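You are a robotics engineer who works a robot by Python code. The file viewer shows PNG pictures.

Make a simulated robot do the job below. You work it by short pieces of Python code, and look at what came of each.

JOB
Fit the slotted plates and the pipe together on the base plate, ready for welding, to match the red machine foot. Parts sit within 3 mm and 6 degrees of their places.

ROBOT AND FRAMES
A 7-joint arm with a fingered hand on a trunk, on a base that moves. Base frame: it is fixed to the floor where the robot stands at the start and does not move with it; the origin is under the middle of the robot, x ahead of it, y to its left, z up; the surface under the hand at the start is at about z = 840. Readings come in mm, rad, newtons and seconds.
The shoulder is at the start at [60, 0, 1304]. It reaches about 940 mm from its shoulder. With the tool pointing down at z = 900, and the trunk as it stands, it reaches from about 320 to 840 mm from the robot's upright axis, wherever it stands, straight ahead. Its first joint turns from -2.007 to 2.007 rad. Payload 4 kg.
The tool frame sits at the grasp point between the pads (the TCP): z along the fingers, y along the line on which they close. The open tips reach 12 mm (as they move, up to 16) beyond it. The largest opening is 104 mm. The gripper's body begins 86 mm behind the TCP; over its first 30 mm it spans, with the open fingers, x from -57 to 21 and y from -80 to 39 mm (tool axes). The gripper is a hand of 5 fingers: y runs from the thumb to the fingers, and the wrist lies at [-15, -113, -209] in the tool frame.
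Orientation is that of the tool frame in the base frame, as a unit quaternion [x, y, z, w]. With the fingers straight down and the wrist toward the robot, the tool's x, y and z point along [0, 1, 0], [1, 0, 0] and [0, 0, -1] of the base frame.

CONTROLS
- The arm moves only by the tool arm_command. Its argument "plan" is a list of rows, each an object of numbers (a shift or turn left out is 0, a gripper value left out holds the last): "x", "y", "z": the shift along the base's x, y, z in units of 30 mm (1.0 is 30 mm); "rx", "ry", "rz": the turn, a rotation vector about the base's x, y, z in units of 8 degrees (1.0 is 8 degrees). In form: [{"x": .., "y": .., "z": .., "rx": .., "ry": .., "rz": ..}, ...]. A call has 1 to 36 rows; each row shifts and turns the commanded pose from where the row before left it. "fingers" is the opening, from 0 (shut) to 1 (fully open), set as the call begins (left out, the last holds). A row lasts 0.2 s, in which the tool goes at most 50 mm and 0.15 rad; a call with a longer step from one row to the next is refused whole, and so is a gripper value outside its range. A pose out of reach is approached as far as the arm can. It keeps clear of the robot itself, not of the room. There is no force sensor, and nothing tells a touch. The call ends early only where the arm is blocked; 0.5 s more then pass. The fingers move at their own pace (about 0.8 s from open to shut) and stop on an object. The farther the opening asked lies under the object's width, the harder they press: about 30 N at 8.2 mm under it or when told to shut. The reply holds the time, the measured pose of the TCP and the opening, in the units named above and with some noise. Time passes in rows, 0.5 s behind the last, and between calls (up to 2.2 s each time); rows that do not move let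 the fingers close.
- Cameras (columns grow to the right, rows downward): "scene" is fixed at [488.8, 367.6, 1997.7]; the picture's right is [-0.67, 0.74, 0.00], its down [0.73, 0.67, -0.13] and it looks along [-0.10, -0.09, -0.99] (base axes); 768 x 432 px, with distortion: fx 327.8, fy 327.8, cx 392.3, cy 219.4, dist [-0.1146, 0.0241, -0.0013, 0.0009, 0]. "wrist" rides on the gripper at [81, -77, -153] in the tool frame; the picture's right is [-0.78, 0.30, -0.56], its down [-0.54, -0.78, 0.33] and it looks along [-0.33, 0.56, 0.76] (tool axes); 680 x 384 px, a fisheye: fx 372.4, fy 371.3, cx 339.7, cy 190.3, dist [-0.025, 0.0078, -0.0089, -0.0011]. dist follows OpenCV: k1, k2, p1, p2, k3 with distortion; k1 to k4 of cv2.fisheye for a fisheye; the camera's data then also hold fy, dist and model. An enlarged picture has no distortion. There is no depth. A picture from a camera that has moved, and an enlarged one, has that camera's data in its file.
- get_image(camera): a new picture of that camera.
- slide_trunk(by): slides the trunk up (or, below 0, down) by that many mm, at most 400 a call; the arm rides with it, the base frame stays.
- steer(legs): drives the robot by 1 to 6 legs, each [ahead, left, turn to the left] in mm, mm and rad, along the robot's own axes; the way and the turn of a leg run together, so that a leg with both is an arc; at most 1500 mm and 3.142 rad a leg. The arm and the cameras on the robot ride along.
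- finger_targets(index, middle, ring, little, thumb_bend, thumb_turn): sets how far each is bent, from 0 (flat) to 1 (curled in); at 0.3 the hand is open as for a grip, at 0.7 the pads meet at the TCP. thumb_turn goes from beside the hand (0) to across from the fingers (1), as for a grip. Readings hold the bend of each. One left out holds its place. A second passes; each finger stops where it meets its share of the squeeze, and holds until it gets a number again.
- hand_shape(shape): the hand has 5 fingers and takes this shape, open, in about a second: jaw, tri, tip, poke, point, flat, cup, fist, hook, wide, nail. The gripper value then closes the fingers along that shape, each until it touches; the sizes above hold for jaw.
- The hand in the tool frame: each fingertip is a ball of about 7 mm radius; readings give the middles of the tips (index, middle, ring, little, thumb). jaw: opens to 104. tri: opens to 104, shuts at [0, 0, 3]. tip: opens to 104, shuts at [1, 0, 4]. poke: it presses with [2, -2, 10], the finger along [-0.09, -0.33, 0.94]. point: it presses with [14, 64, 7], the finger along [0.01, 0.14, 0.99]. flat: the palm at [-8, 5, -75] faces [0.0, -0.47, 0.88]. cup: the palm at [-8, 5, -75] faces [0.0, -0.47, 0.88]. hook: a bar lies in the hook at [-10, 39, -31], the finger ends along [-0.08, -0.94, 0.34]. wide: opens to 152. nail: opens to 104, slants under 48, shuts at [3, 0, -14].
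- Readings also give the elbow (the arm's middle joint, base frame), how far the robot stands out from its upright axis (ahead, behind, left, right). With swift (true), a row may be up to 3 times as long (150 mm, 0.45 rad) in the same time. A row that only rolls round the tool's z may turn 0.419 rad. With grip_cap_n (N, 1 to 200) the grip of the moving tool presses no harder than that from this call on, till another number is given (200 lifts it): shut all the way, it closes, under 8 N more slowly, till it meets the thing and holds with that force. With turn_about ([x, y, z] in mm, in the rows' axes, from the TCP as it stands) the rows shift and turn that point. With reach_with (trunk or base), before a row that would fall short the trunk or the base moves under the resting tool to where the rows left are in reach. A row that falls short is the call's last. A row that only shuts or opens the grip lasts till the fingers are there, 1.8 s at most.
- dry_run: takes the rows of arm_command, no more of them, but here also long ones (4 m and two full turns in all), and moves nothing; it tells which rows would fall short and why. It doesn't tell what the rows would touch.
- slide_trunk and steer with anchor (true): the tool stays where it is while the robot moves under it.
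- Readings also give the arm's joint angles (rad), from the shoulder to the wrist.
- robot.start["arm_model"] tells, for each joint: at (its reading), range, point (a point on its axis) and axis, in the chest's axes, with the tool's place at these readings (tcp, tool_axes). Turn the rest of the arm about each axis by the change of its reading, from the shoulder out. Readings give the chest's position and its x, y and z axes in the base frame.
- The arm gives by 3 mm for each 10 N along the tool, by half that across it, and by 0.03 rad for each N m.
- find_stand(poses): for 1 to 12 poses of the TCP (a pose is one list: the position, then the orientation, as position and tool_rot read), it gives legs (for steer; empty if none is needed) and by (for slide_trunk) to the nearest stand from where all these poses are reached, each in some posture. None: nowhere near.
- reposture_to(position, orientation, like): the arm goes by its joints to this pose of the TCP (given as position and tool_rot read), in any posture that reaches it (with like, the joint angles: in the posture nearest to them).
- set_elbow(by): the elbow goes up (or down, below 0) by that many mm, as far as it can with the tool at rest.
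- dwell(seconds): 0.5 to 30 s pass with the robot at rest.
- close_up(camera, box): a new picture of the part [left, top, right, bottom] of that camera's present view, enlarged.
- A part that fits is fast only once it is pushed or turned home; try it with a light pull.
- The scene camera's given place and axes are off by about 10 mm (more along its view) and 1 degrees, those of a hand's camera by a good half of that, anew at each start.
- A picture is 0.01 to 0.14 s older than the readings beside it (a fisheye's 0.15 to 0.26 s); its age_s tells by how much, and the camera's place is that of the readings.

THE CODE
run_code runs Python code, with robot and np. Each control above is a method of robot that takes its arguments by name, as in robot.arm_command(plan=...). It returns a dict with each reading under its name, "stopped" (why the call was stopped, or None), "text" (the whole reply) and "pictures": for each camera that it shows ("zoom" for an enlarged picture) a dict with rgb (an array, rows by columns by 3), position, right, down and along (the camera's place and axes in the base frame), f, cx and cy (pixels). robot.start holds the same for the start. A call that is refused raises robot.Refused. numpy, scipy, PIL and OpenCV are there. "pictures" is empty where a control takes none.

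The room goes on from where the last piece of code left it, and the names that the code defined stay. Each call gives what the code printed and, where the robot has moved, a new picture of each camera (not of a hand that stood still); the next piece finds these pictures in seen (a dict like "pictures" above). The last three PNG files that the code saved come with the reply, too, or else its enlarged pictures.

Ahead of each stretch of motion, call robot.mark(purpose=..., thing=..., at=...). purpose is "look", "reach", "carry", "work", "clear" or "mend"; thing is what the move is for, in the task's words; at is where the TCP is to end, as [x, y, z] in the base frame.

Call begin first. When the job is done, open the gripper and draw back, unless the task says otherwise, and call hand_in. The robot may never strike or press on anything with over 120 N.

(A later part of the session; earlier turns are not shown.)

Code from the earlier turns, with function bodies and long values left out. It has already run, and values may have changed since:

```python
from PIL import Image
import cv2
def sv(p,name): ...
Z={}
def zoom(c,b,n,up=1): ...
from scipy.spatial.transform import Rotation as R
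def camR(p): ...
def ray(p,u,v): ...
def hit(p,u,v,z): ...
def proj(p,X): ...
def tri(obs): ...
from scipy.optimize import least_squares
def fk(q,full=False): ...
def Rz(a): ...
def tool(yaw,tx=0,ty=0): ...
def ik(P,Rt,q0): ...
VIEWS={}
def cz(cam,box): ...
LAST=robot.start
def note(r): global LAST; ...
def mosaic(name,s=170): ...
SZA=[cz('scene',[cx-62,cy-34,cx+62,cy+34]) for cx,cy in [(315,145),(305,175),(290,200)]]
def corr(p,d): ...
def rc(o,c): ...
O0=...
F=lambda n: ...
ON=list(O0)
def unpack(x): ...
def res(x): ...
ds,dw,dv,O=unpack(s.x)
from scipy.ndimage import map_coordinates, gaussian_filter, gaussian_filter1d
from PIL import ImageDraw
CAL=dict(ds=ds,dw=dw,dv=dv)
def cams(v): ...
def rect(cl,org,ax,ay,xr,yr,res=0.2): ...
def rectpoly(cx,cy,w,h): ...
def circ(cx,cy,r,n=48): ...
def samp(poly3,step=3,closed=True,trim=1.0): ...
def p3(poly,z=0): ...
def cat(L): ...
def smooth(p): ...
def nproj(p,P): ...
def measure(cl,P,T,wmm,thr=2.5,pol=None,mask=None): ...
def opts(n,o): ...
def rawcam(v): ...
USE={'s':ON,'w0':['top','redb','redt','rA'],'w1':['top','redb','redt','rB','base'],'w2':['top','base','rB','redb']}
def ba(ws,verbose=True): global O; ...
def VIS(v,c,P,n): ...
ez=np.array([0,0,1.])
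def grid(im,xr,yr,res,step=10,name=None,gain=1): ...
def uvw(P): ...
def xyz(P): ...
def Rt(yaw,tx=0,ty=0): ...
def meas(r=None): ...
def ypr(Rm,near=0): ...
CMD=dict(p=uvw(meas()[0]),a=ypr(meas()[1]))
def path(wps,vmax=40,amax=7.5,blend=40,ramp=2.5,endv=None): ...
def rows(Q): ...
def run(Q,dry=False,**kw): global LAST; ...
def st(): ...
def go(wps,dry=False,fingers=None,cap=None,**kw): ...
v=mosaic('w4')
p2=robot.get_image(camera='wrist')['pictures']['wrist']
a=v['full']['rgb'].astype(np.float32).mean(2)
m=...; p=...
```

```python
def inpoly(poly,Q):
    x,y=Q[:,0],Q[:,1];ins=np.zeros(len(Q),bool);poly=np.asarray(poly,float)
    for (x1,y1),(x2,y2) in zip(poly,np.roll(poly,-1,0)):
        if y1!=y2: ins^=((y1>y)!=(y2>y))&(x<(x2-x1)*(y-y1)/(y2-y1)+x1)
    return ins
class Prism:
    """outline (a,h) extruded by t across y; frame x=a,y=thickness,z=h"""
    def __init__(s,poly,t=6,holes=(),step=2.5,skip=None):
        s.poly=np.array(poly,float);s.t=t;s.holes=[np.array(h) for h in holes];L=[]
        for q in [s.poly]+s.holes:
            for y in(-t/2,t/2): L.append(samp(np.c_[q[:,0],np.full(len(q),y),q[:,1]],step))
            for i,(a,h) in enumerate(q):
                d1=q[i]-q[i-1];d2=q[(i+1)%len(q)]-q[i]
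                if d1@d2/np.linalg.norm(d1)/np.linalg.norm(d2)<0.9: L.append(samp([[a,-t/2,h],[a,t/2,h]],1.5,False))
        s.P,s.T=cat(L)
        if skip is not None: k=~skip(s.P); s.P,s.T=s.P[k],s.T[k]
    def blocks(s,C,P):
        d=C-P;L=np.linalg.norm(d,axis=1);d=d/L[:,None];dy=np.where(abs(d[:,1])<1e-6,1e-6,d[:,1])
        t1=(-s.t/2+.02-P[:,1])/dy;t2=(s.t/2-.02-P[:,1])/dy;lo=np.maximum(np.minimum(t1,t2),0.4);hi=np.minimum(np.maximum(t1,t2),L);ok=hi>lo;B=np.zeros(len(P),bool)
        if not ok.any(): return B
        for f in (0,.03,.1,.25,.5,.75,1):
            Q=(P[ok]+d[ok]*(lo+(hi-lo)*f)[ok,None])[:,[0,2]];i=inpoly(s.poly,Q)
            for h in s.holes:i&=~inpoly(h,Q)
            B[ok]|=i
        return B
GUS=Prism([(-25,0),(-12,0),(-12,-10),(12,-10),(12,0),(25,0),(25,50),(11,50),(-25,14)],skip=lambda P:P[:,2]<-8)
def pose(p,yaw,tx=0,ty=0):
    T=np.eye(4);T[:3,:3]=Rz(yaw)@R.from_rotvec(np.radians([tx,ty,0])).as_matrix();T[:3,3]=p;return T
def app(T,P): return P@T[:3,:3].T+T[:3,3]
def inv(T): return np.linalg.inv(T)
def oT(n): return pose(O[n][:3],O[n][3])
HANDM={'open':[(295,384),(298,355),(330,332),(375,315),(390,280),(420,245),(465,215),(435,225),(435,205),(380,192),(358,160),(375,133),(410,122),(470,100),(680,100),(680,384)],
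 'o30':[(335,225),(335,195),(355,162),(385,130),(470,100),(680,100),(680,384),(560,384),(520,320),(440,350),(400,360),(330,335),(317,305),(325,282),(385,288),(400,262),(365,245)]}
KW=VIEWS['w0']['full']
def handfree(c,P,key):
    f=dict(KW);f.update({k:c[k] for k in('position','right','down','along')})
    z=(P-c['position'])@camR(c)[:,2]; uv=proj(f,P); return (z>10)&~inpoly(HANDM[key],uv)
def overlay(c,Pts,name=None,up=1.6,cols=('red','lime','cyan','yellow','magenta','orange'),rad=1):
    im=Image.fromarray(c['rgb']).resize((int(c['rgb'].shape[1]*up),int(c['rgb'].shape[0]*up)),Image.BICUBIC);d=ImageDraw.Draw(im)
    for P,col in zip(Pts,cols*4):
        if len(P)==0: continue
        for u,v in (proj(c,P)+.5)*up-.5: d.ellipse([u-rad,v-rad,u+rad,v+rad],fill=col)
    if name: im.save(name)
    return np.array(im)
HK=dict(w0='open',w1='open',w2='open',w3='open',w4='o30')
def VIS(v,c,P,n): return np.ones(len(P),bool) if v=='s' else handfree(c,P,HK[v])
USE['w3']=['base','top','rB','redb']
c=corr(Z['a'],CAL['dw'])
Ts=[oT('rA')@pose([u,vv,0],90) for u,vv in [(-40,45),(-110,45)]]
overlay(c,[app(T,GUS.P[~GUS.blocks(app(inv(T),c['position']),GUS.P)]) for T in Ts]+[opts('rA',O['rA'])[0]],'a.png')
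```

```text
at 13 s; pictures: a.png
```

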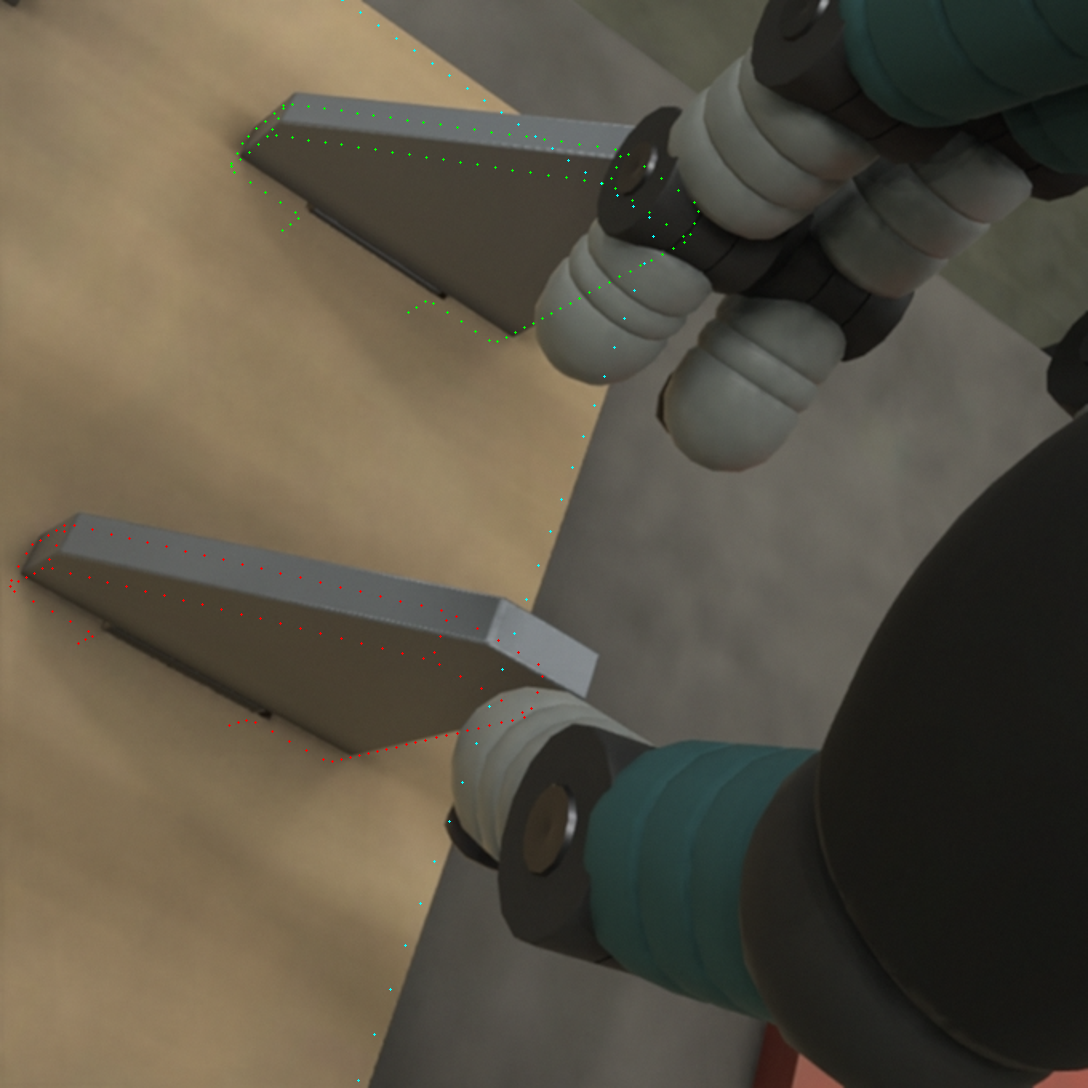

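```python
MOUNT=np.eye(4); 
Ms_=[meas(VIEWS[n]['r'])[1].T@camR(VIEWS[n]['full']) for n in VIEWS]; MOUNT[:3,:3]=R.from_matrix(np.array(Ms_)).mean().as_matrix(); MOUNT[:3,3]=[80.7,-76.6,-153.0]
def camT(p):
    T=np.eye(4);T[:3,:3]=camR(p);T[:3,3]=p['position'];return T
def toolT(p): return camT(p)@inv(MOUNT)      # raw picture -> tool pose
def fitball(p,c0,r0,angs):
    G=smooth(p);pts=[]
    for a in np.radians(angs):
        d=np.array([np.cos(a),np.sin(a)]);ss=np.arange(r0-5,r0+5,.25);q=np.array(c0)+ss[:,None]*d
        pr=np.stack([map_coordinates(g,[q[:,1],q[:,0]],order=1) for g in G],1);g=np.linalg.norm(gaussian_filter1d(pr,2,axis=0,order=1),axis=1);pts.append(q[np.argmax(g)])
    D=np.array([[(u-p['cx'])/p['f'],(v-p['cy'])/p['f'],1] for u,v in pts]);D/=np.linalg.norm(D,axis=1)[:,None]
    s=least_squares(lambda x:np.arccos(D@np.array([x[0],x[1],1])/np.sqrt(1+x[0]**2+x[1]**2))-x[2],[(c0[0]-p['cx'])/p['f'],(c0[1]-p['cy'])/p['f'],r0/p['f']],loss='soft_l1',f_scale=3e-4)
    return s.x,np.std(s.fun)*p['f']
TIPS=[]
for c0,an,tp in [((640/1.7,340/1.7),range(50,195,5),[9.3,22.5,4.2]),((775/1.7,432/1.7),range(45,150,5),[-8.7,22.2,4.4])]:
    x,e=fitball(Z['a'],c0,40,an); pc=app(inv(MOUNT),np.array(tp)); print(x*1000,e,'radius',np.linalg.norm(pc)*np.sin(x[2]),'nominal',pc[:2]/pc[2]*1000); TIPS.append((np.array(tp),x[:2]))
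MC=dict(position=MOUNT[:3,3],right=MOUNT[:3,0],down=MOUNT[:3,1],along=MOUNT[:3,2])
def tipres(dw):
    c=corr(MC,dw); return np.concatenate([(nproj(c,tp[None])[0][0]-xy)*200 for tp,xy in TIPS])
print(tipres(CAL['dw']))
import inspect
def ba(ws,verbose=True):
    global O
    VN=[v for v in USE if v!='s']; nv=len(VN)
    def unpack(x): return x[:6],x[6:12],{n:x[12+6*i:18+6*i] for i,n in enumerate(VN)},{n:x[12+6*nv+6*i:18+6*nv+6*i] for i,n in enumerate(ON)}
    x=np.r_[CAL['ds'],CAL['dw'],np.concatenate([CAL['dv'].get(v,np.zeros(6)) for v in VN]),np.concatenate([O[n] for n in ON])]
    for w in ws:
        Ms=[]
        for v in USE:
            cl=cams(v)
            for n in USE[v]:
                P,T=opts(n,O[n]); m=measure(cl,P,T,w,mask=VIS(v,cl[0],P,n))
                if len(m[0])>5: Ms.append((v,n)+m)
        def res(x,split=False):
            ds,dw,dv,Oo=unpack(x); r=[]; C={v:(corr(rawcam(v),ds) if v=='s' else corr(corr(rawcam(v),dw),dv[v])) for v in USE}; PP={n:opts(n,Oo[n])[0] for n in ON}
            for v,n,I,XY,N,z,St in Ms:
                e=((nproj(C[v],PP[n][I])[0]-XY)*N).sum(1)*z
                sg=max(0.15,w/4); e2=e/sg; r.append(e if split else np.sign(e2)*np.sqrt(np.log1p(e2**2))*0.4)
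            if split: return r
            r+=[ds/[7,7,12,.7,.7,.7],dw/[4,4,6,.4,.4,.4],tipres(dw)/0.4]+[dv[v]/[.4,.4,.4,.07,.07,.07] for v in VN]+[(Oo[n][4:]-O0[n][4:])/50 for n in ON]
            return np.concatenate(r)
        s=least_squares(res,x,x_scale='jac',max_nfev=25); x=s.x; CAL['ds'],CAL['dw'],dv,O=unpack(x); CAL['dv'].update(dv)
    sd=np.sqrt(np.diag(np.linalg.pinv(s.jac.T@s.jac)))
    if verbose:
        for m,e in zip(Ms,res(x,True)): print(m[0],m[1],len(e),'%.2f'%np.median(abs(e)),end='; ')
        print('\nds',CAL['ds'],'dw',CAL['dw'],sd[6:12],'tips',tipres(CAL['dw'])); print(dv)
        for i,n in enumerate(ON): print(n,uvw(O[n][:3]),O[n][3:],sd[12+6*nv+6*i:16+6*nv+6*i])
USE['w4']=['rA','redb']
ba([4,2.5,1.5,0.8,0.6])
```

```text
[31.1  58.33 35.96] 0.2938626890595997 radius 7.15743857055794 nominal [-12.19  68.46]
[100.74 105.99  35.16] 0.2396054759716768 radius 7.249814548902352 nominal [ 55.51 115.03]
[-6.44  2.58 -6.58  2.57]
s base 544 0.08; s top 320 0.07; s redb 176 0.08; s redt 152 0.19; s rA 198 0.06; s rB 197 0.07; w0 top 320 0.13; w0 redb 89 0.06; w0 redt 105 0.05; w0 rA 144 0.06; w1 top 318 0.10; w1 redb 139 0.09; w1 redt 141 0.09; w1 rB 102 0.05; w1 base 537 0.10; w2 top 258 0.10; w2 base 543 0.10; w2 rB 179 0.06; w2 redb 67 0.03; w3 base 544 0.08; w3 top 209 0.09; w3 rB 99 0.08; w3 redb 43 0.04; w4 rA 91 0.05; w4 redb 43 0.04; 
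ds [-5.41  0.28 -8.94 -0.94 -0.61 -0.02] dw [-6.93  3.35 10.72  0.1  -0.32  0.14] [0.27 0.27 0.6  0.05 0.04 0.06] tips [-0.27 -0.43 -0.1  -0.07]
{'w0': array([ 0.17,  0.4 , -0.25, -0.11,  0.03, -0.05]), 'w1': array([ 0.1 , -0.59,  0.26,  0.06, -0.03,  0.02]), 'w2': array([ 0.36, -0.36,  1.25, -0.07,  0.01, -0.02]), 'w3': array([-0.03,  0.59, -1.79,  0.09,  0.02, -0.  ]), 'w4': array([-0.28,  0.53,  0.53, -0.02, -0.  ,  0.05])}
base [762.79 494.52 847.81] [ 11.71 216.   216.  ] [0.73 0.35 0.62 0.07]
top [716.44  72.07 859.97] [ 12.54 149.   149.  ] [0.32 0.39 0.6  0.07]
redb [488.82  75.61 848.07] [ 12.58 217.   217.  ] [0.3  0.25 0.6  0.07]
redt [489.09  75.72 924.51] [ 12.58 149.   149.  ] [0.3  0.25 0.6  0.08]
rA [ 434.79 -197.6   856.18] [ 12.54 290.48 180.38] [0.35 0.25 0.62 0.07]
rB [437.22 383.8  856.05] [ 12.55 290.27 180.02] [0.54 0.27 0.62 0.07]
at 13 s; pictures: none, as the robot has not moved
```

```python
def dT(d):
    T=np.eye(4);T[:3,:3]=R.from_rotvec(np.radians(d[3:6])).as_matrix();T[:3,3]=d[:3];return T
def visible(c,prism,T,others=(),hk=None,zmin=None):
    Pw=app(T,prism.P); m=~prism.blocks(app(inv(T),c['position']),prism.P)
    for pr,To in others: m&=~pr.blocks(app(inv(To),c['position']),app(inv(To),Pw))
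    if hk: m&=handfree(c,Pw,hk)
    if zmin is not None: m&=Pw[:,2]>zmin
    return m
def fit(model,T,views,ws=(3,1.5,.8,.5,.4),prior=(10,10,10,5,5,5),vis=None,thr=1.5,verbose=True):
    """model:(P,T) in part frame; views: list of (cam list, handmask)"""
    P,Tg=(model.P,model.T) if hasattr(model,'P') else model; x=np.zeros(6); prior=np.array(prior,float)
    for w in ws:
        Tc=T@dT(x);Ms=[]
        for cl,hk in views:
            Pw=app(Tc,P);m=np.ones(len(P),bool)
            if hasattr(model,'blocks'): m&=~model.blocks(app(inv(Tc),cl[0]['position']),P)
            if hk: m&=handfree(cl[0],Pw,hk)
            if vis: m&=vis(cl[0],Pw)
            Ms.append((cl[0],m)+measure(cl,Pw,Tg@Tc[:3,:3].T,w,thr=thr,mask=m))
        def res(x,raw=False):
            Pw=app(T@dT(x),P); e=np.concatenate([((nproj(c,Pw[I])[0]-XY)*N).sum(1)*z for c,m,I,XY,N,z,St in Ms])
            if raw: return e
            e=e/max(.12,w/4); return np.r_[np.sign(e)*np.sqrt(np.log1p(e**2))*.5,x/prior]
        s=least_squares(res,x,max_nfev=30);x=s.x
    e=res(x,True); sd=np.sqrt(np.diag(np.linalg.pinv(s.jac.T@s.jac)))
    if verbose: print(' fit d',x,'sd',sd,'n %d/%d med %.2f in %.2f'%(len(e),sum(m[1].sum() for m in Ms),np.median(abs(e)),np.mean(abs(e)<.25)))
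    fit.last=Ms; return T@dT(x)
c4=cams('w4'); o=O['rA'];M=Rz(o[3])
L=[grid(rect(c4,o[:3]+M[:,0]*u,-M[:,1],-ez,(-85,85),(-70,10),0.14),(-85,85),(-70,10),0.14,gain=1.6) for u in (-37,-107)]
Image.fromarray(np.vstack(L)).save('a.png')
```

```text
at 13 s; pictures: a.png
```

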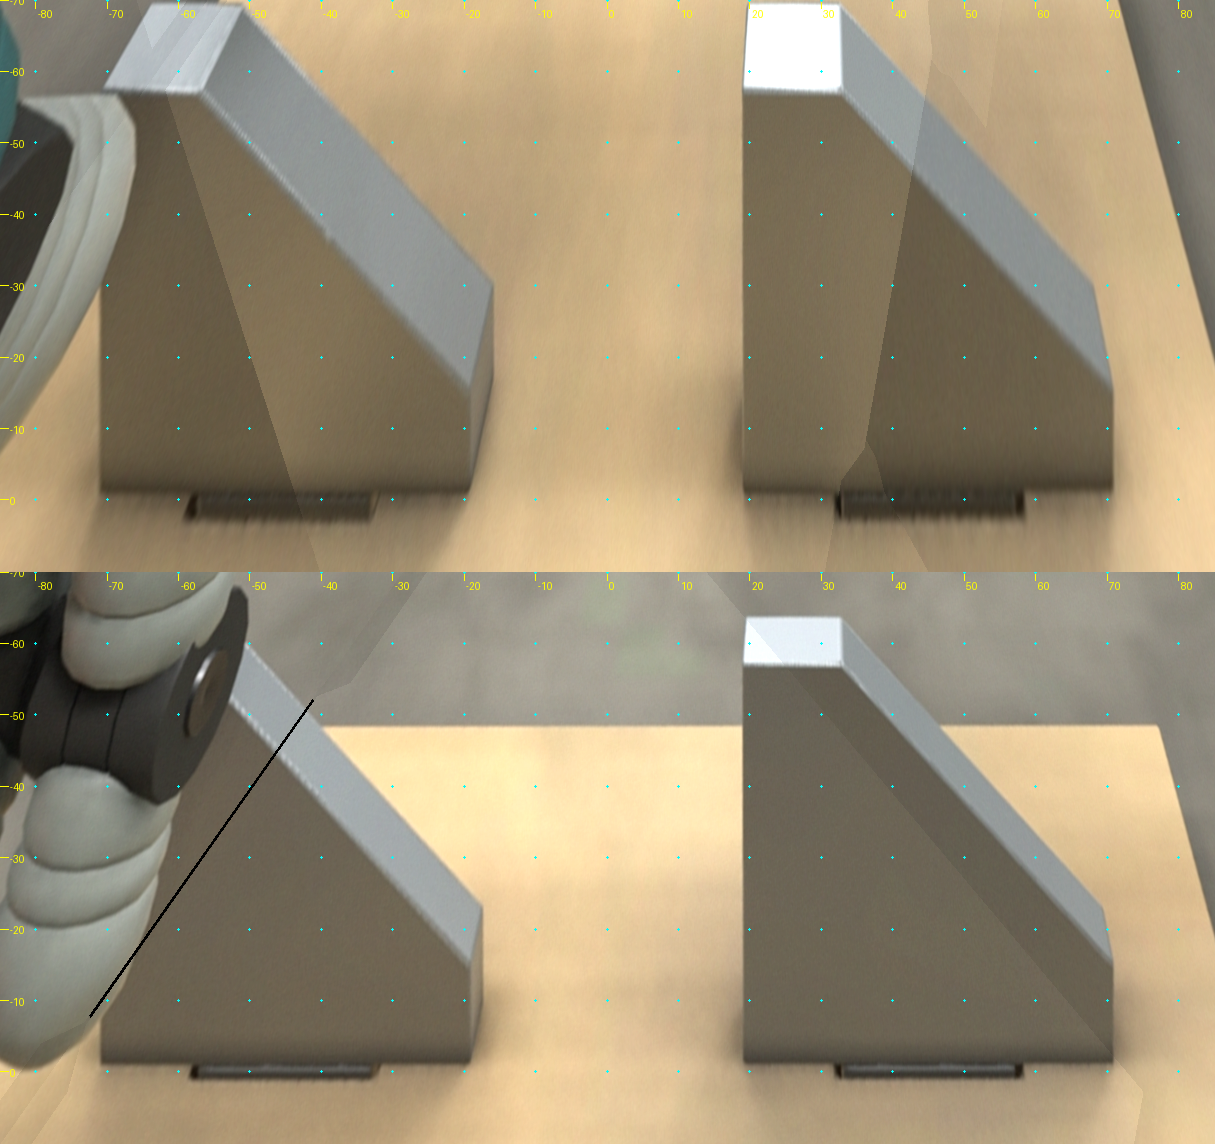

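```python
GUS=Prism([(-26,0),(-12,0),(-12,-10),(12,-10),(12,0),(26,0),(26,56),(12,56),(-26,14)],skip=lambda P:(P[:,2]<-0.1))
SA=[corr(p,CAL['ds']) for p in SZA]
GP={}
for n,(u,vv) in dict(G3=(-40,45),G4=(-40,-45),G1=(-110,45),G2=(-110,-45)).items():
    T=fit(GUS,oT('rA')@pose([u,vv,0.5],90),[(c4,'o30')],ws=(1.5,.8,.5,.4),prior=(1,1,1,1,1,1)); GP[n]=T; print(n,uvw(T[:3,3]))
Tt=toolT(VIEWS['w4']['full']); print(uvw(Tt[:3,3]),ypr(Tt[:3,:3],-180),CMD)
overlay(corr(corr(Z['a'],CAL['dw']),CAL['dv']['w4']),[app(GP[n],GUS.P[visible(c4[0],GUS,GP[n],hk='o30')]) for n in GP],'a.png');
```

```text
fit d [ 0.45  0.24 -0.72 -0.16  0.07  0.07] sd [0.18 0.18 0.55 0.17 0.27 0.15] n 92/93 med 0.10 in 0.84
G3 [ 394.73 -151.98  855.96]
 fit d [-0.04  0.16 -0.22  0.03  0.12 -0.18] sd [0.09 0.16 0.47 0.17 0.15 0.18] n 97/100 med 0.09 in 0.96
G4 [ 394.46 -242.48  856.46]
 fit d [ 0.27  0.3  -0.16  0.13  0.05  0.26] sd [0.21 0.46 0.73 0.34 0.56 0.38] n 58/61 med 0.05 in 0.97
G1 [ 324.67 -151.89  856.52]
 fit d [-0.01  0.48 -0.32  0.11  0.05  0.31] sd [0.08 0.27 0.39 0.21 0.13 0.22] n 100/100 med 0.04 in 0.98
G2 [ 324.14 -242.17  856.36]
[ 395.9  -146.51  947.87] [-179.7     0.02    0.14] {'p': array([ 395.89, -145.95,  945.73]), 'a': array([-180.,    0.,    0.])}
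at 13 s; pictures: a.png
```

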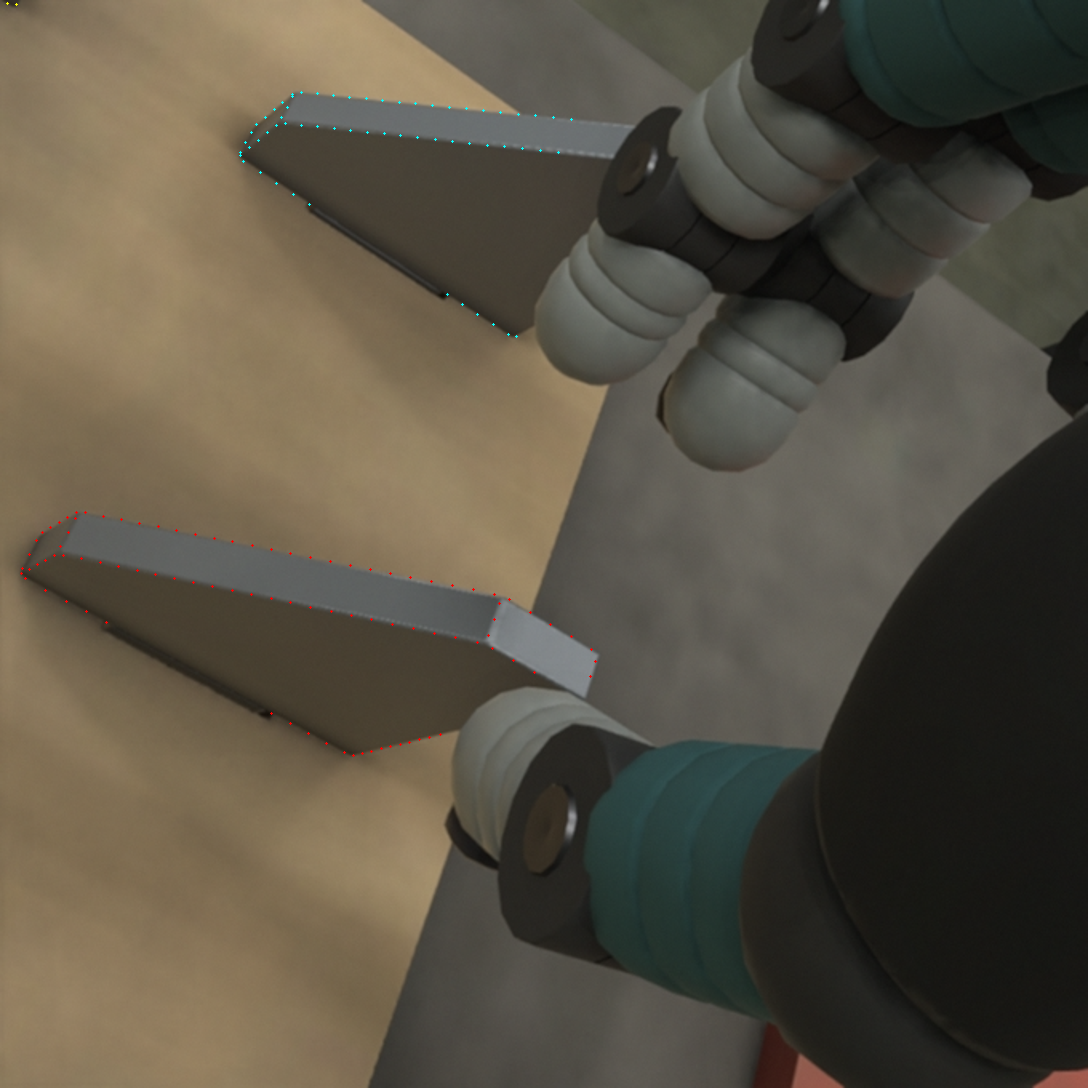

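```python
def hold(n=1,**kw):
    return run(np.array([np.r_[CMD['p'],CMD['a']]]*n),**kw)
robot.mark(purpose='reach',thing='gusset plate',at=xyz([394.7,-145,890]).tolist())
go([([394.7,-144.5,888],[-180.5,0,0])],vmax=22)
r=hold(1,fingers=0.0,grip_cap_n=20); print(r['fingertips'],r['bend'])
def look(boxes=((215,170,375,330),),show=True):
    L=[cz('wrist',b) for b in boxes]; Tt=toolT(L[0]); print('tool',uvw(Tt[:3,3]),ypr(Tt[:3,:3],CMD['a'][0]),'-cmd',uvw(Tt[:3,3])-CMD['p'])
    return [corr(p,CAL['dw']) for p in L],Tt
cl,Tt=look()
T=fit(GUS,GP['G3'],[(cl,'o30')],ws=(2,1.5,.8,.5,.4),prior=(2,2,2,3,3,3))
overlay(cl[0],[app(T,GUS.P[visible(cl[0],GUS,T)])],'a.png');
```

```text
t 14.4 cmd [ 394.7 -144.5  888. ] [-180.5    0.     0. ] meas-cmd [-1.76 -0.67  1.9 ] [ 0.33 -0.11  0.23] grip 31.0 q [0.555, 1.497, -0.756, 1.225, 0.346, 1.007, 2.049] chest z 1304.2
t 16.5 cmd [ 394.7 -144.5  888. ] [-180.5    0.     0. ] meas-cmd [-1.88  0.59  0.5 ] [ 0.33 -0.18  0.14] grip 0.0 q [0.555, 1.499, -0.756, 1.223, 0.347, 1.007, 2.049] chest z 1304.1
[[10.2, 3.9, 3.6], [-8.1, 4.8, 3.1], [-25.4, -7.1, -61.9], [-35.8, -8.3, -68.4], [-0.1, -10.0, 3.6]] [0.7, 0.71, 1.0, 1.0, 0.68, 1.0]
tool [ 393.22 -145.98  888.63] [-180.22   -0.2     0.1 ] -cmd [-1.48 -1.48  0.63]
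 fit d [-1.21 -0.32 -2.11 -0.56  1.29  1.38] sd [0.44 0.66 1.52 0.38 0.81 0.52] n 57/69 med 0.07 in 0.96
at 16 s; pictures: scene, wrist, a.png
```

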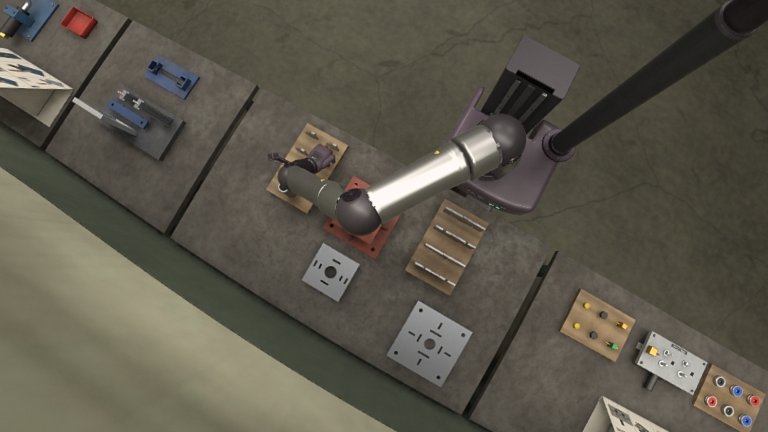

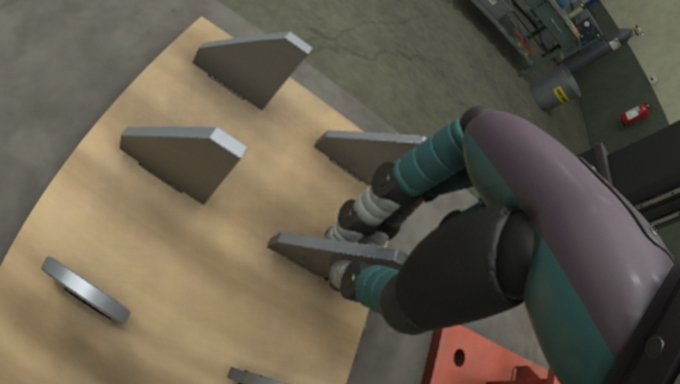

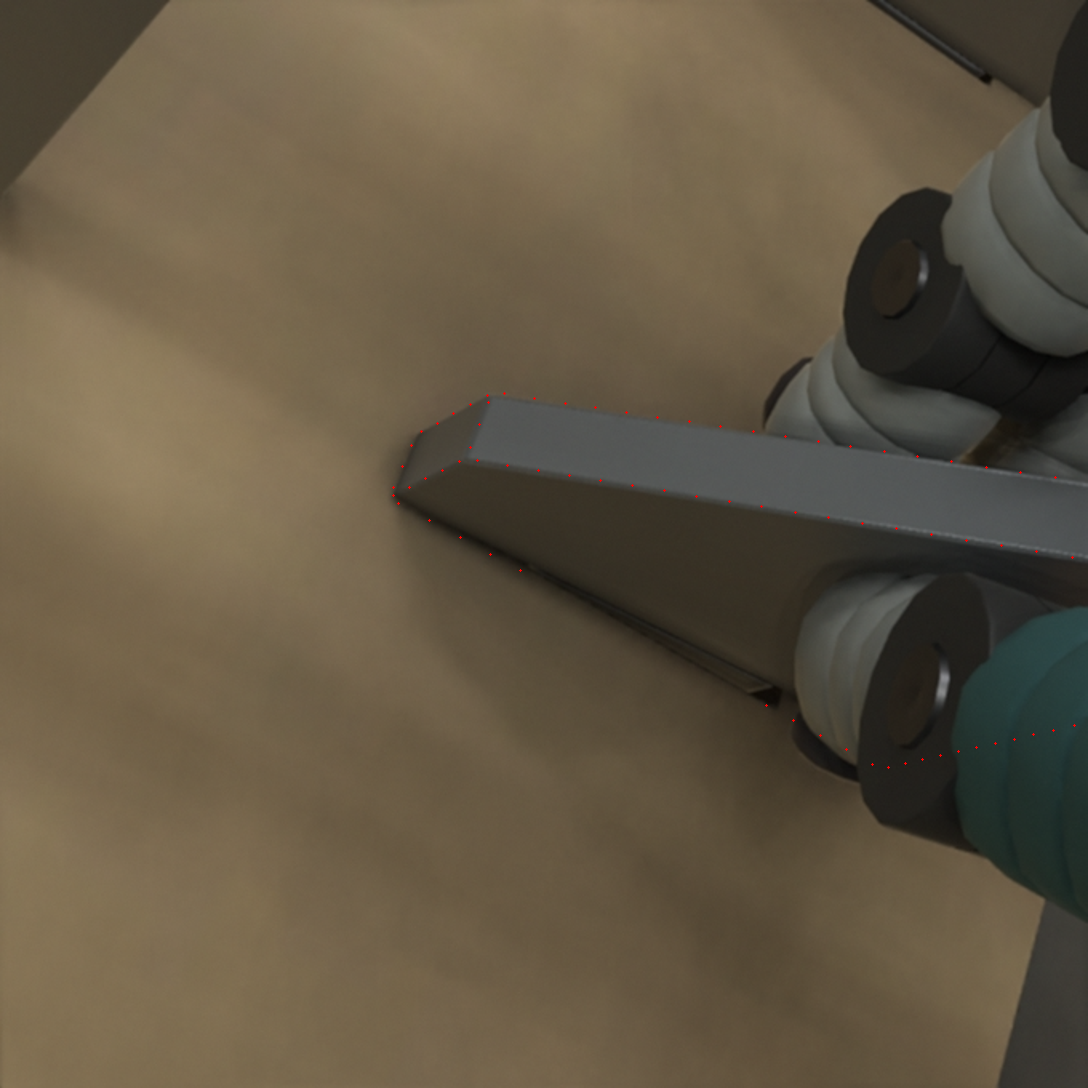

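```python
def ballpts(c,C,r):
    d=C-c['position'];d/=np.linalg.norm(d);a=np.cross(d,[0,0,1.]);a/=np.linalg.norm(a);b=np.cross(d,a);t=np.linspace(0,2*np.pi,60)
    return C+r*(np.cos(t)[:,None]*a+np.sin(t)[:,None]*b)
cl,Tt=look([(300,195,420,315)])
ft=np.array(LAST['fingertips'])
A=overlay(cl[0],[ballpts(cl[0],app(Tt,ft[i]),r) for i,r in[(0,7.2),(1,7.2),(4,9)]],up=1.2)
c=corr(Z['a'],CAL['dw']);T4=toolT(Z['a']);ft=np.array(VIEWS['w4']['r']['fingertips'])
B=overlay(c,[ballpts(c,app(T4,ft[i]),r) for i,r in[(0,7.2),(1,7.2),(4,9)]],up=1.2)
Image.fromarray(np.hstack([A,B])).save('a.png'); print(LAST['text'])
```

```text
tool [ 393.22 -145.98  888.63] [-180.22   -0.2     0.1 ] -cmd [-1.48 -1.48  0.63]
t: 16.5
position: [414.9, -53.6, 888.5]
tool_rot: [0.78, -0.625, 0.0, 0.002]
grip_width: 0.0
shape: tri
bend: [0.7, 0.71, 1.0, 1.0, 0.68, 1.0]
fingertips: [[10.2, 3.9, 3.6], [-8.1, 4.8, 3.1], [-25.4, -7.1, -61.9], [-35.8, -8.3, -68.4], [-0.1, -10.0, 3.6]]
joint angles: [0.555, 1.499, -0.756, 1.223, 0.347, 1.007, 2.049]
elbow: [469.8, 245.1, 1328.7]
joints allow a turn about the tool's z of: [1.396, -6.283]
trunk travel left (down, up): [-884.0, 106.0]
robot x, y, heading: [75.6, 345.9, 0.22]
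stands out: [433.0, 276.0, 276.0, 504.0]
chest position: [82.1, 345.2, 1304.1]
chest axes: [[0.9763, 0.2162, -0.0013], [-0.2162, 0.9763, 0.0009], [0.0015, -0.0006, 1.0]]
at 16 s; pictures: a.png
```

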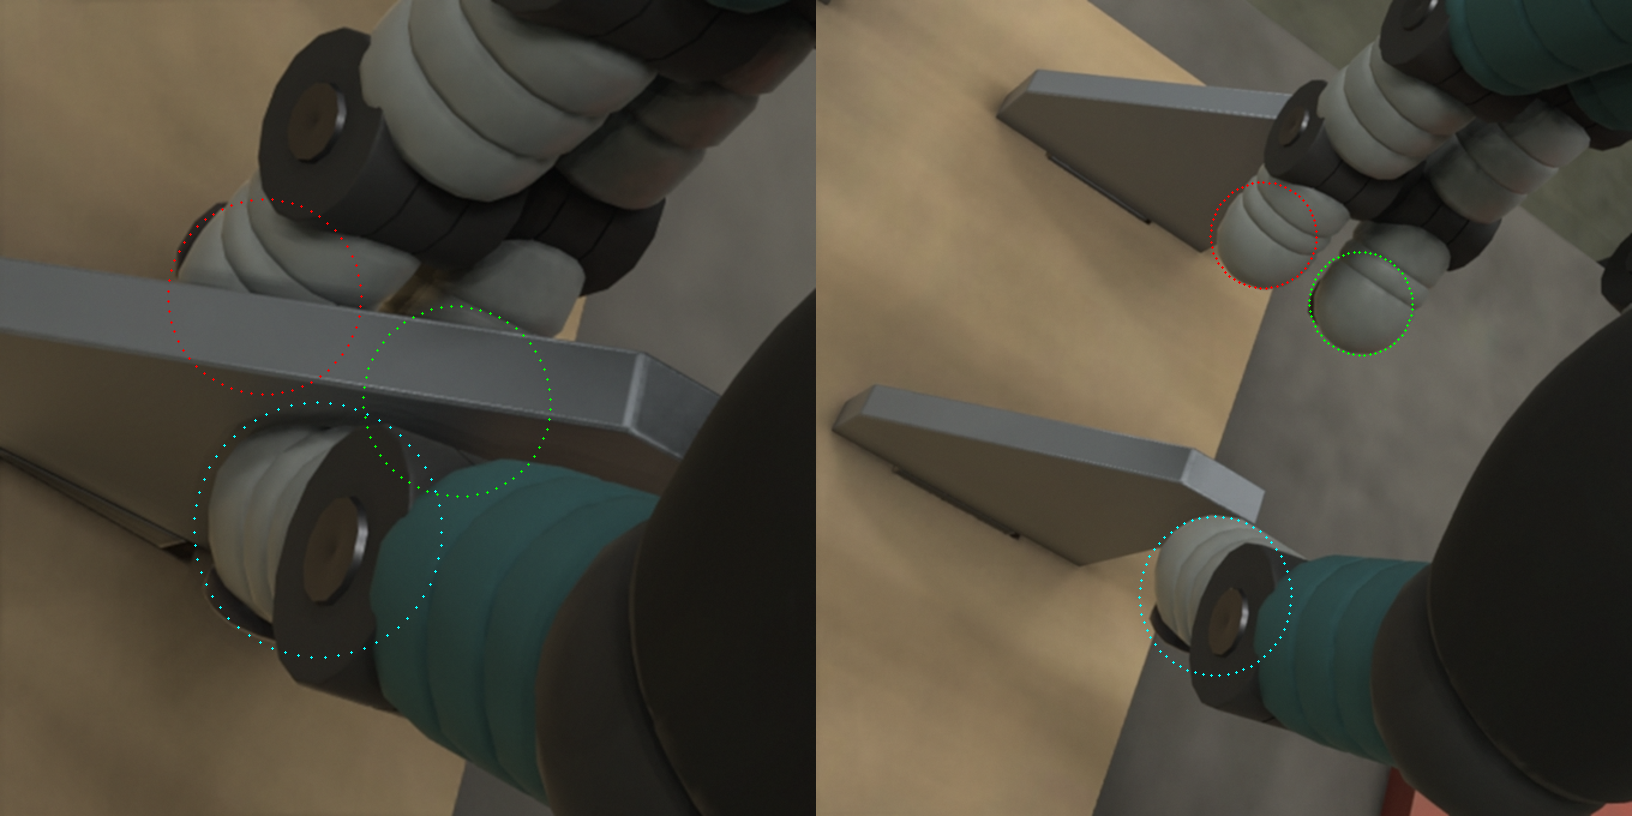

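```python
robot.mark(purpose='carry',thing='gusset plate',at=xyz([762,560,882]).tolist())
r=go([(CMD['p']+[0,0,80],CMD['a'])],vmax=20,ramp=3.5); print(r['fingertips'],r['bend'])
cl,Tt=look([(250,180,420,350)])
overlay(cl[0],[],'a.png');
```

```text
t 18.5 cmd [ 394.7 -144.5  968. ] [-180.5    0.     0. ] meas-cmd [-1.3   0.45  1.5 ] [ 0.33 -0.11  0.23] grip 0.2 q [0.513, 1.33, -0.808, 1.339, 0.307, 1.063, 1.984] chest z 1304.1
[[8.7, 4.6, 3.9], [-10.1, 5.1, 3.0], [-24.2, -5.7, -64.5], [-37.0, -5.1, -70.8], [-0.1, -10.0, 3.6]] [0.7, 0.71, 1.0, 1.0, 0.68, 1.0]
tool [ 392.86 -146.39  968.93] [-180.22   -0.15   -0.02] -cmd [-1.84 -1.89  0.93]
at 19 s; pictures: scene, wrist, a.png
```

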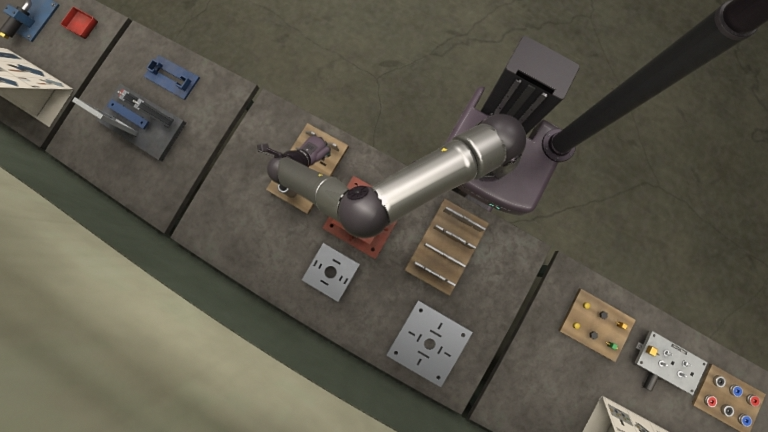

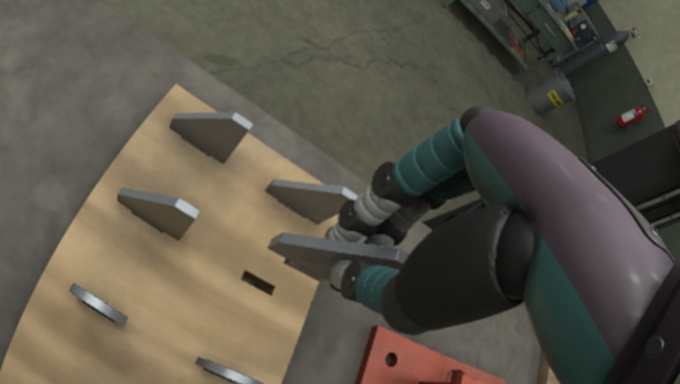

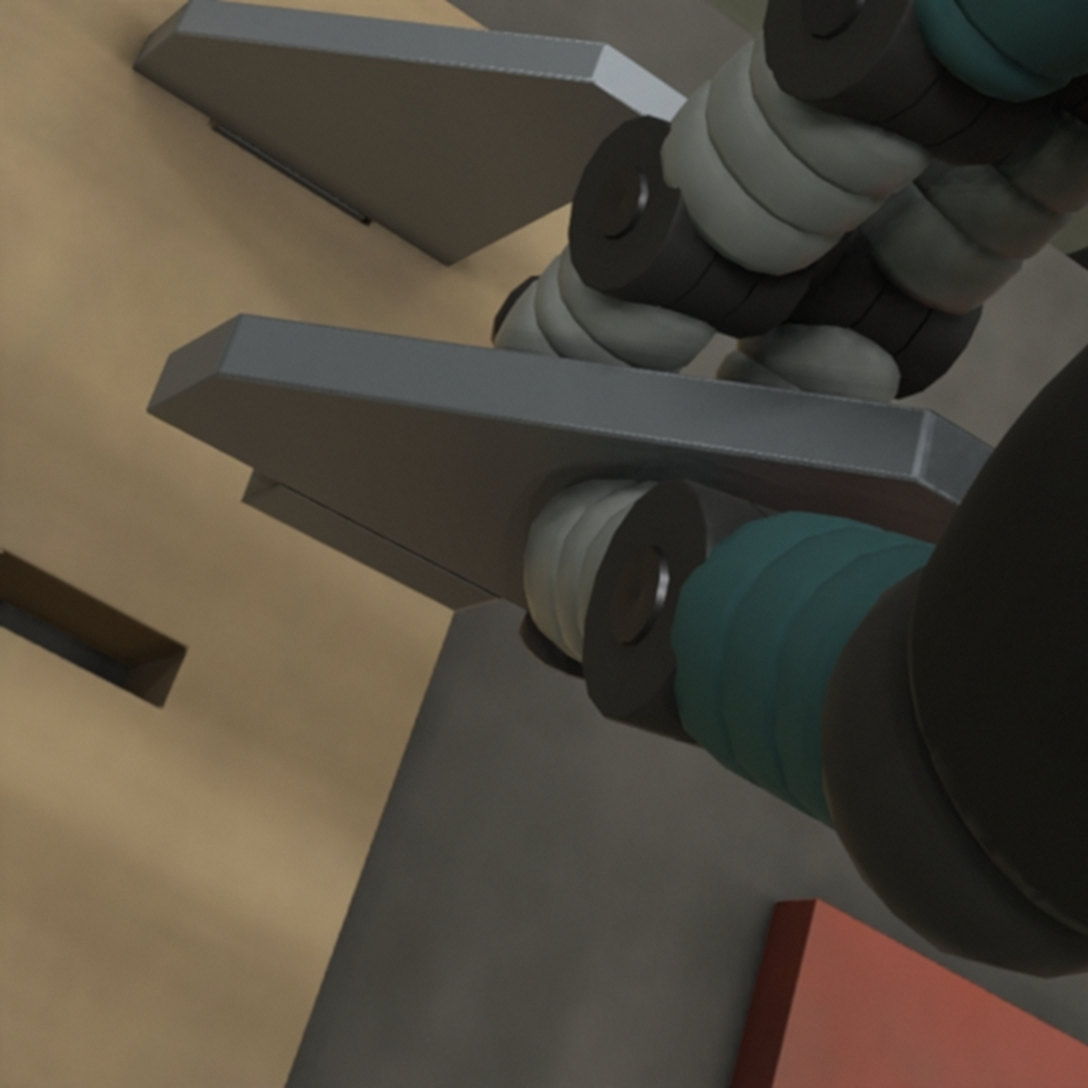

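```python
HANDM['shut']=[(324,232),(335,222),(337,205),(355,197),(372,172),(395,160),(470,100),(680,100),(680,384),(560,384),(520,305),(450,325),(410,337),(378,312),(338,297),(327,285),(327,265),(338,256),(362,262),(395,264),(403,258),(408,250),(395,246),(326,235)]
def inhand(model,Th0,cl,Tt,hk='shut',yplane=-2.5,prior=(3,3,3,4,4,4),ws=(3,2,1.2,.8,.5,.4),verbose=True,vis=None,sy=0.25):
    """part pose in the tool frame; the pads fix where the plate's mid-plane is"""
    P,Tg=model.P,model.T; x=np.zeros(6); prior=np.array(prior,float); c=cl[0]
    for w in ws:
        Tc=Tt@Th0@dT(x);Pw=app(Tc,P);m=~model.blocks(app(inv(Tc),c['position']),P)&handfree(c,Pw,hk)
        if vis: m&=vis(c,Pw)
        I,XY,N,z,St=measure(cl,Pw,Tg@Tc[:3,:3].T,w,thr=1.2,mask=m)
        def res(x,raw=False):
            Th=Th0@dT(x); e=((nproj(c,app(Tt@Th,P[I]))[0]-XY)*N).sum(1)*z
            if raw: return e
            e=e/max(.1,w/4); return np.r_[np.sign(e)*np.sqrt(np.log1p(e**2))*.6,x/prior,app(inv(Th),np.array([0,yplane,3.6]))[1]/sy]
        s=least_squares(res,x,max_nfev=30);x=s.x
    e=res(x,True); sd=np.sqrt(np.diag(np.linalg.pinv(s.jac.T@s.jac))); Th=Th0@dT(x)
    if verbose: print(' inhand d',x,'sd',sd,'n %d/%d med %.2f in %.2f'%(len(e),m.sum(),np.median(abs(e)),np.mean(abs(e)<.25)),'origin',Th[:3,3],'plane',app(inv(Th),np.array([0,yplane,3.6])))
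    inhand.pts=app(Tt@Th,P[m]); return Th
def Tcmd(p,a):
    T=np.eye(4);T[:3,:3]=Rt(*a);T[:3,3]=xyz(p);return T
Th0=inv(Tcmd([393.2,-146,888.6],[-180.2,0,0]))@GP['G3']; Th0[1,3]=-2.5; print(Th0)
Th=inhand(GUS,Th0,cl,Tt)
A=overlay(cl[0],[inhand.pts],up=1.3); Tw=Tt@Th
sgn=np.sign(app(inv(Tw),cl[0]['position'])[1])
B=grid(rect(cl,Tw[:3,3]+Tw[:3,1]*3*sgn,Tw[:3,0],-Tw[:3,2],(-35,35),(-68.4,20),0.1),(-35,35),(-68.4,20),0.1,step=5,gain=2)
Image.fromarray(np.hstack([A,B[:A.shape[0]]])).save('a.png')
```

```text
[[-1.    0.   -0.    5.98]
 [ 0.    1.    0.   -2.5 ]
 [ 0.    0.   -1.   32.64]
 [ 0.    0.    0.    1.  ]]
 inhand d [-0.55 -0.6  -0.21 -1.36 -0.21  0.07] sd [0.14 0.28 0.44 0.48 0.41 0.43] n 71/71 med 0.08 in 0.85 origin [ 6.53 -3.11 32.84] plane [ 6.59 -0.18 29.23]
at 19 s; pictures: a.png
```

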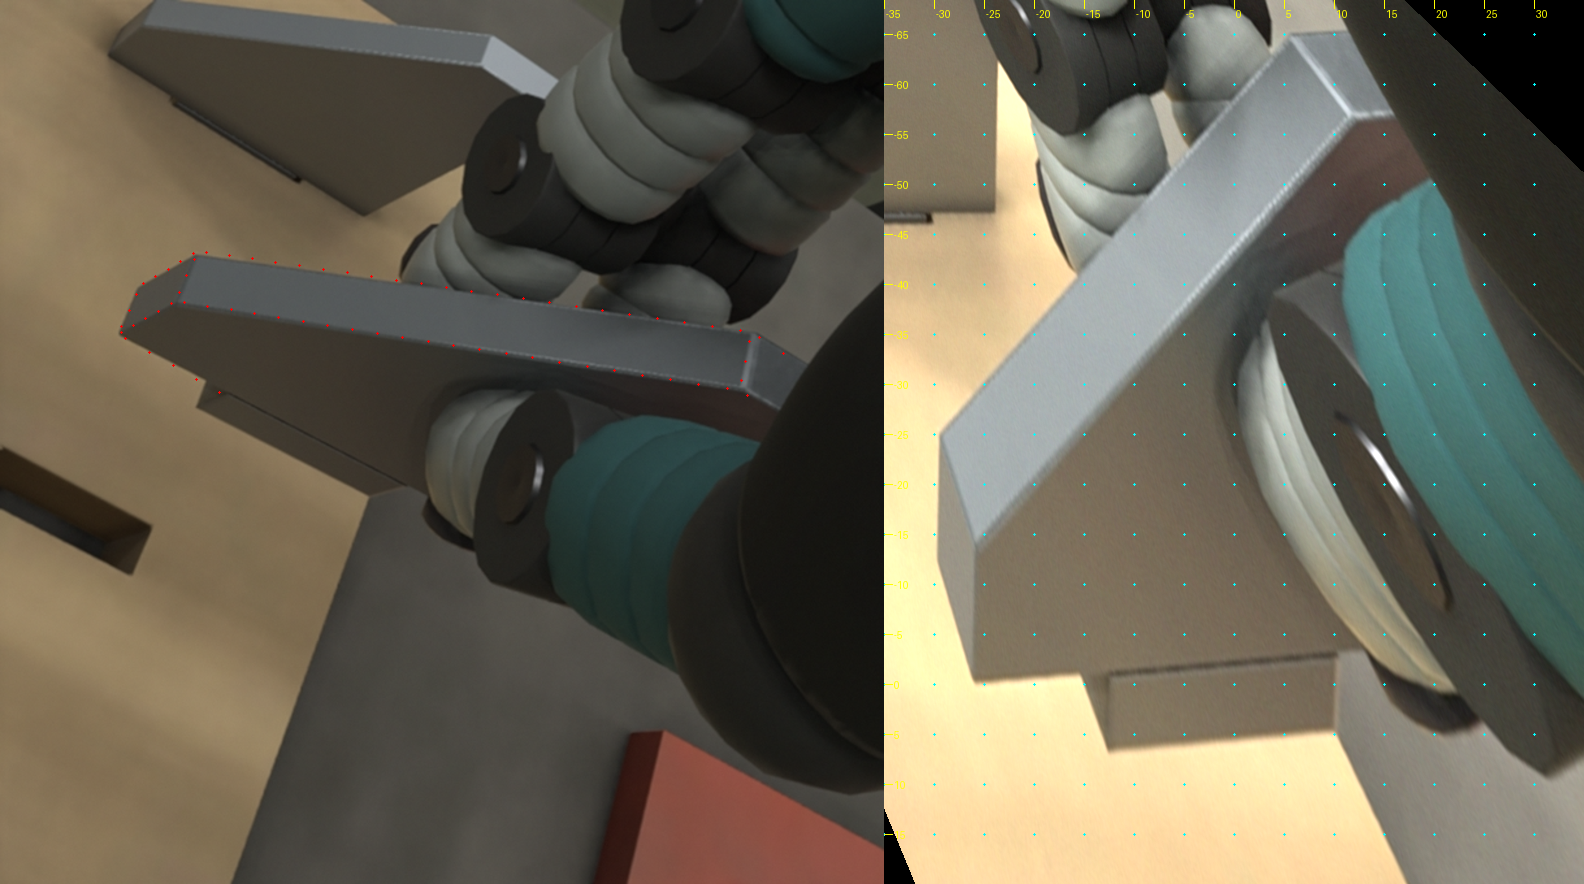

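```python
def gus(d): 
    g=Prism([(-26,0),(-12,0),(-12,-d),(12,-d),(12,0),(26,0),(26,56),(12,56),(-26,14)],step=1.5); return g
for d in (6.5,7,7.5,8,8.5,9):
    g=gus(d); print(d); Th=inhand(g,Th0@dT([0,0,0,0,0,0]),cl,Tt,ws=(2,1.5,1.2,.8,.5,.4,.3),prior=(3,3,3,6,6,6))
    if d==7.5: Thb=Th;pts=inhand.pts
def showfit(Th,pts,xr=(-35,35),yr=(-68.4,20),res=0.1):
    A=overlay(cl[0],[pts],up=1.3); Tw=Tt@Th
    sgn=np.sign(app(inv(Tw),cl[0]['position'])[1])
    B=grid(rect(cl,Tw[:3,3]+Tw[:3,1]*3*sgn,Tw[:3,0],-Tw[:3,2],xr,yr,res),xr,yr,res,step=5,gain=2)
    h=max(A.shape[0],B.shape[0]); pad=lambda X:np.pad(X,((0,h-X.shape[0]),(0,0),(0,0)))
    Image.fromarray(np.hstack([pad(A),pad(B)])).save('a.png')
showfit(Thb,pts)
```

```text
6.5
 inhand d [-0.55 -0.27 -0.19 -0.91 -0.23  0.59] sd [0.12 0.16 0.38 0.15 0.33 0.21] n 132/138 med 0.07 in 0.88 origin [ 6.52 -2.77 32.82] plane [ 6.6  -0.35 29.21]
7
 inhand d [-0.63 -0.09 -0.23 -0.7  -0.08  0.99] sd [0.12 0.15 0.36 0.14 0.29 0.19] n 135/138 med 0.08 in 0.87 origin [ 6.61 -2.59 32.86] plane [ 6.61 -0.47 29.26]
7.5
 inhand d [-0.78 -0.04  0.03 -0.42 -0.15  1.38] sd [0.11 0.13 0.32 0.12 0.23 0.15] n 137/139 med 0.10 in 0.93 origin [ 6.76 -2.54 32.61] plane [ 6.79 -0.42 29.  ]
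8
 inhand d [-0.82 -0.03  0.34 -0.17 -0.38  1.61] sd [0.11 0.12 0.31 0.11 0.2  0.14] n 137/141 med 0.11 in 0.94 origin [ 6.8  -2.52 32.3 ] plane [ 6.95 -0.34 28.66]
8.5
 inhand d [-0.78  0.19  0.18  0.19 -0.32  2.36] sd [0.12 0.14 0.33 0.11 0.21 0.14] n 139/141 med 0.07 in 0.84 origin [ 6.76 -2.31 32.46] plane [ 6.86 -0.46 28.83]
9
 inhand d [-0.69  0.28  0.33  0.4  -0.54  2.46] sd [0.12 0.14 0.33 0.11 0.21 0.13] n 140/141 med 0.06 in 0.83 origin [ 6.67 -2.22 32.3 ] plane [ 6.88 -0.46 28.65]
at 19 s; pictures: a.png
```

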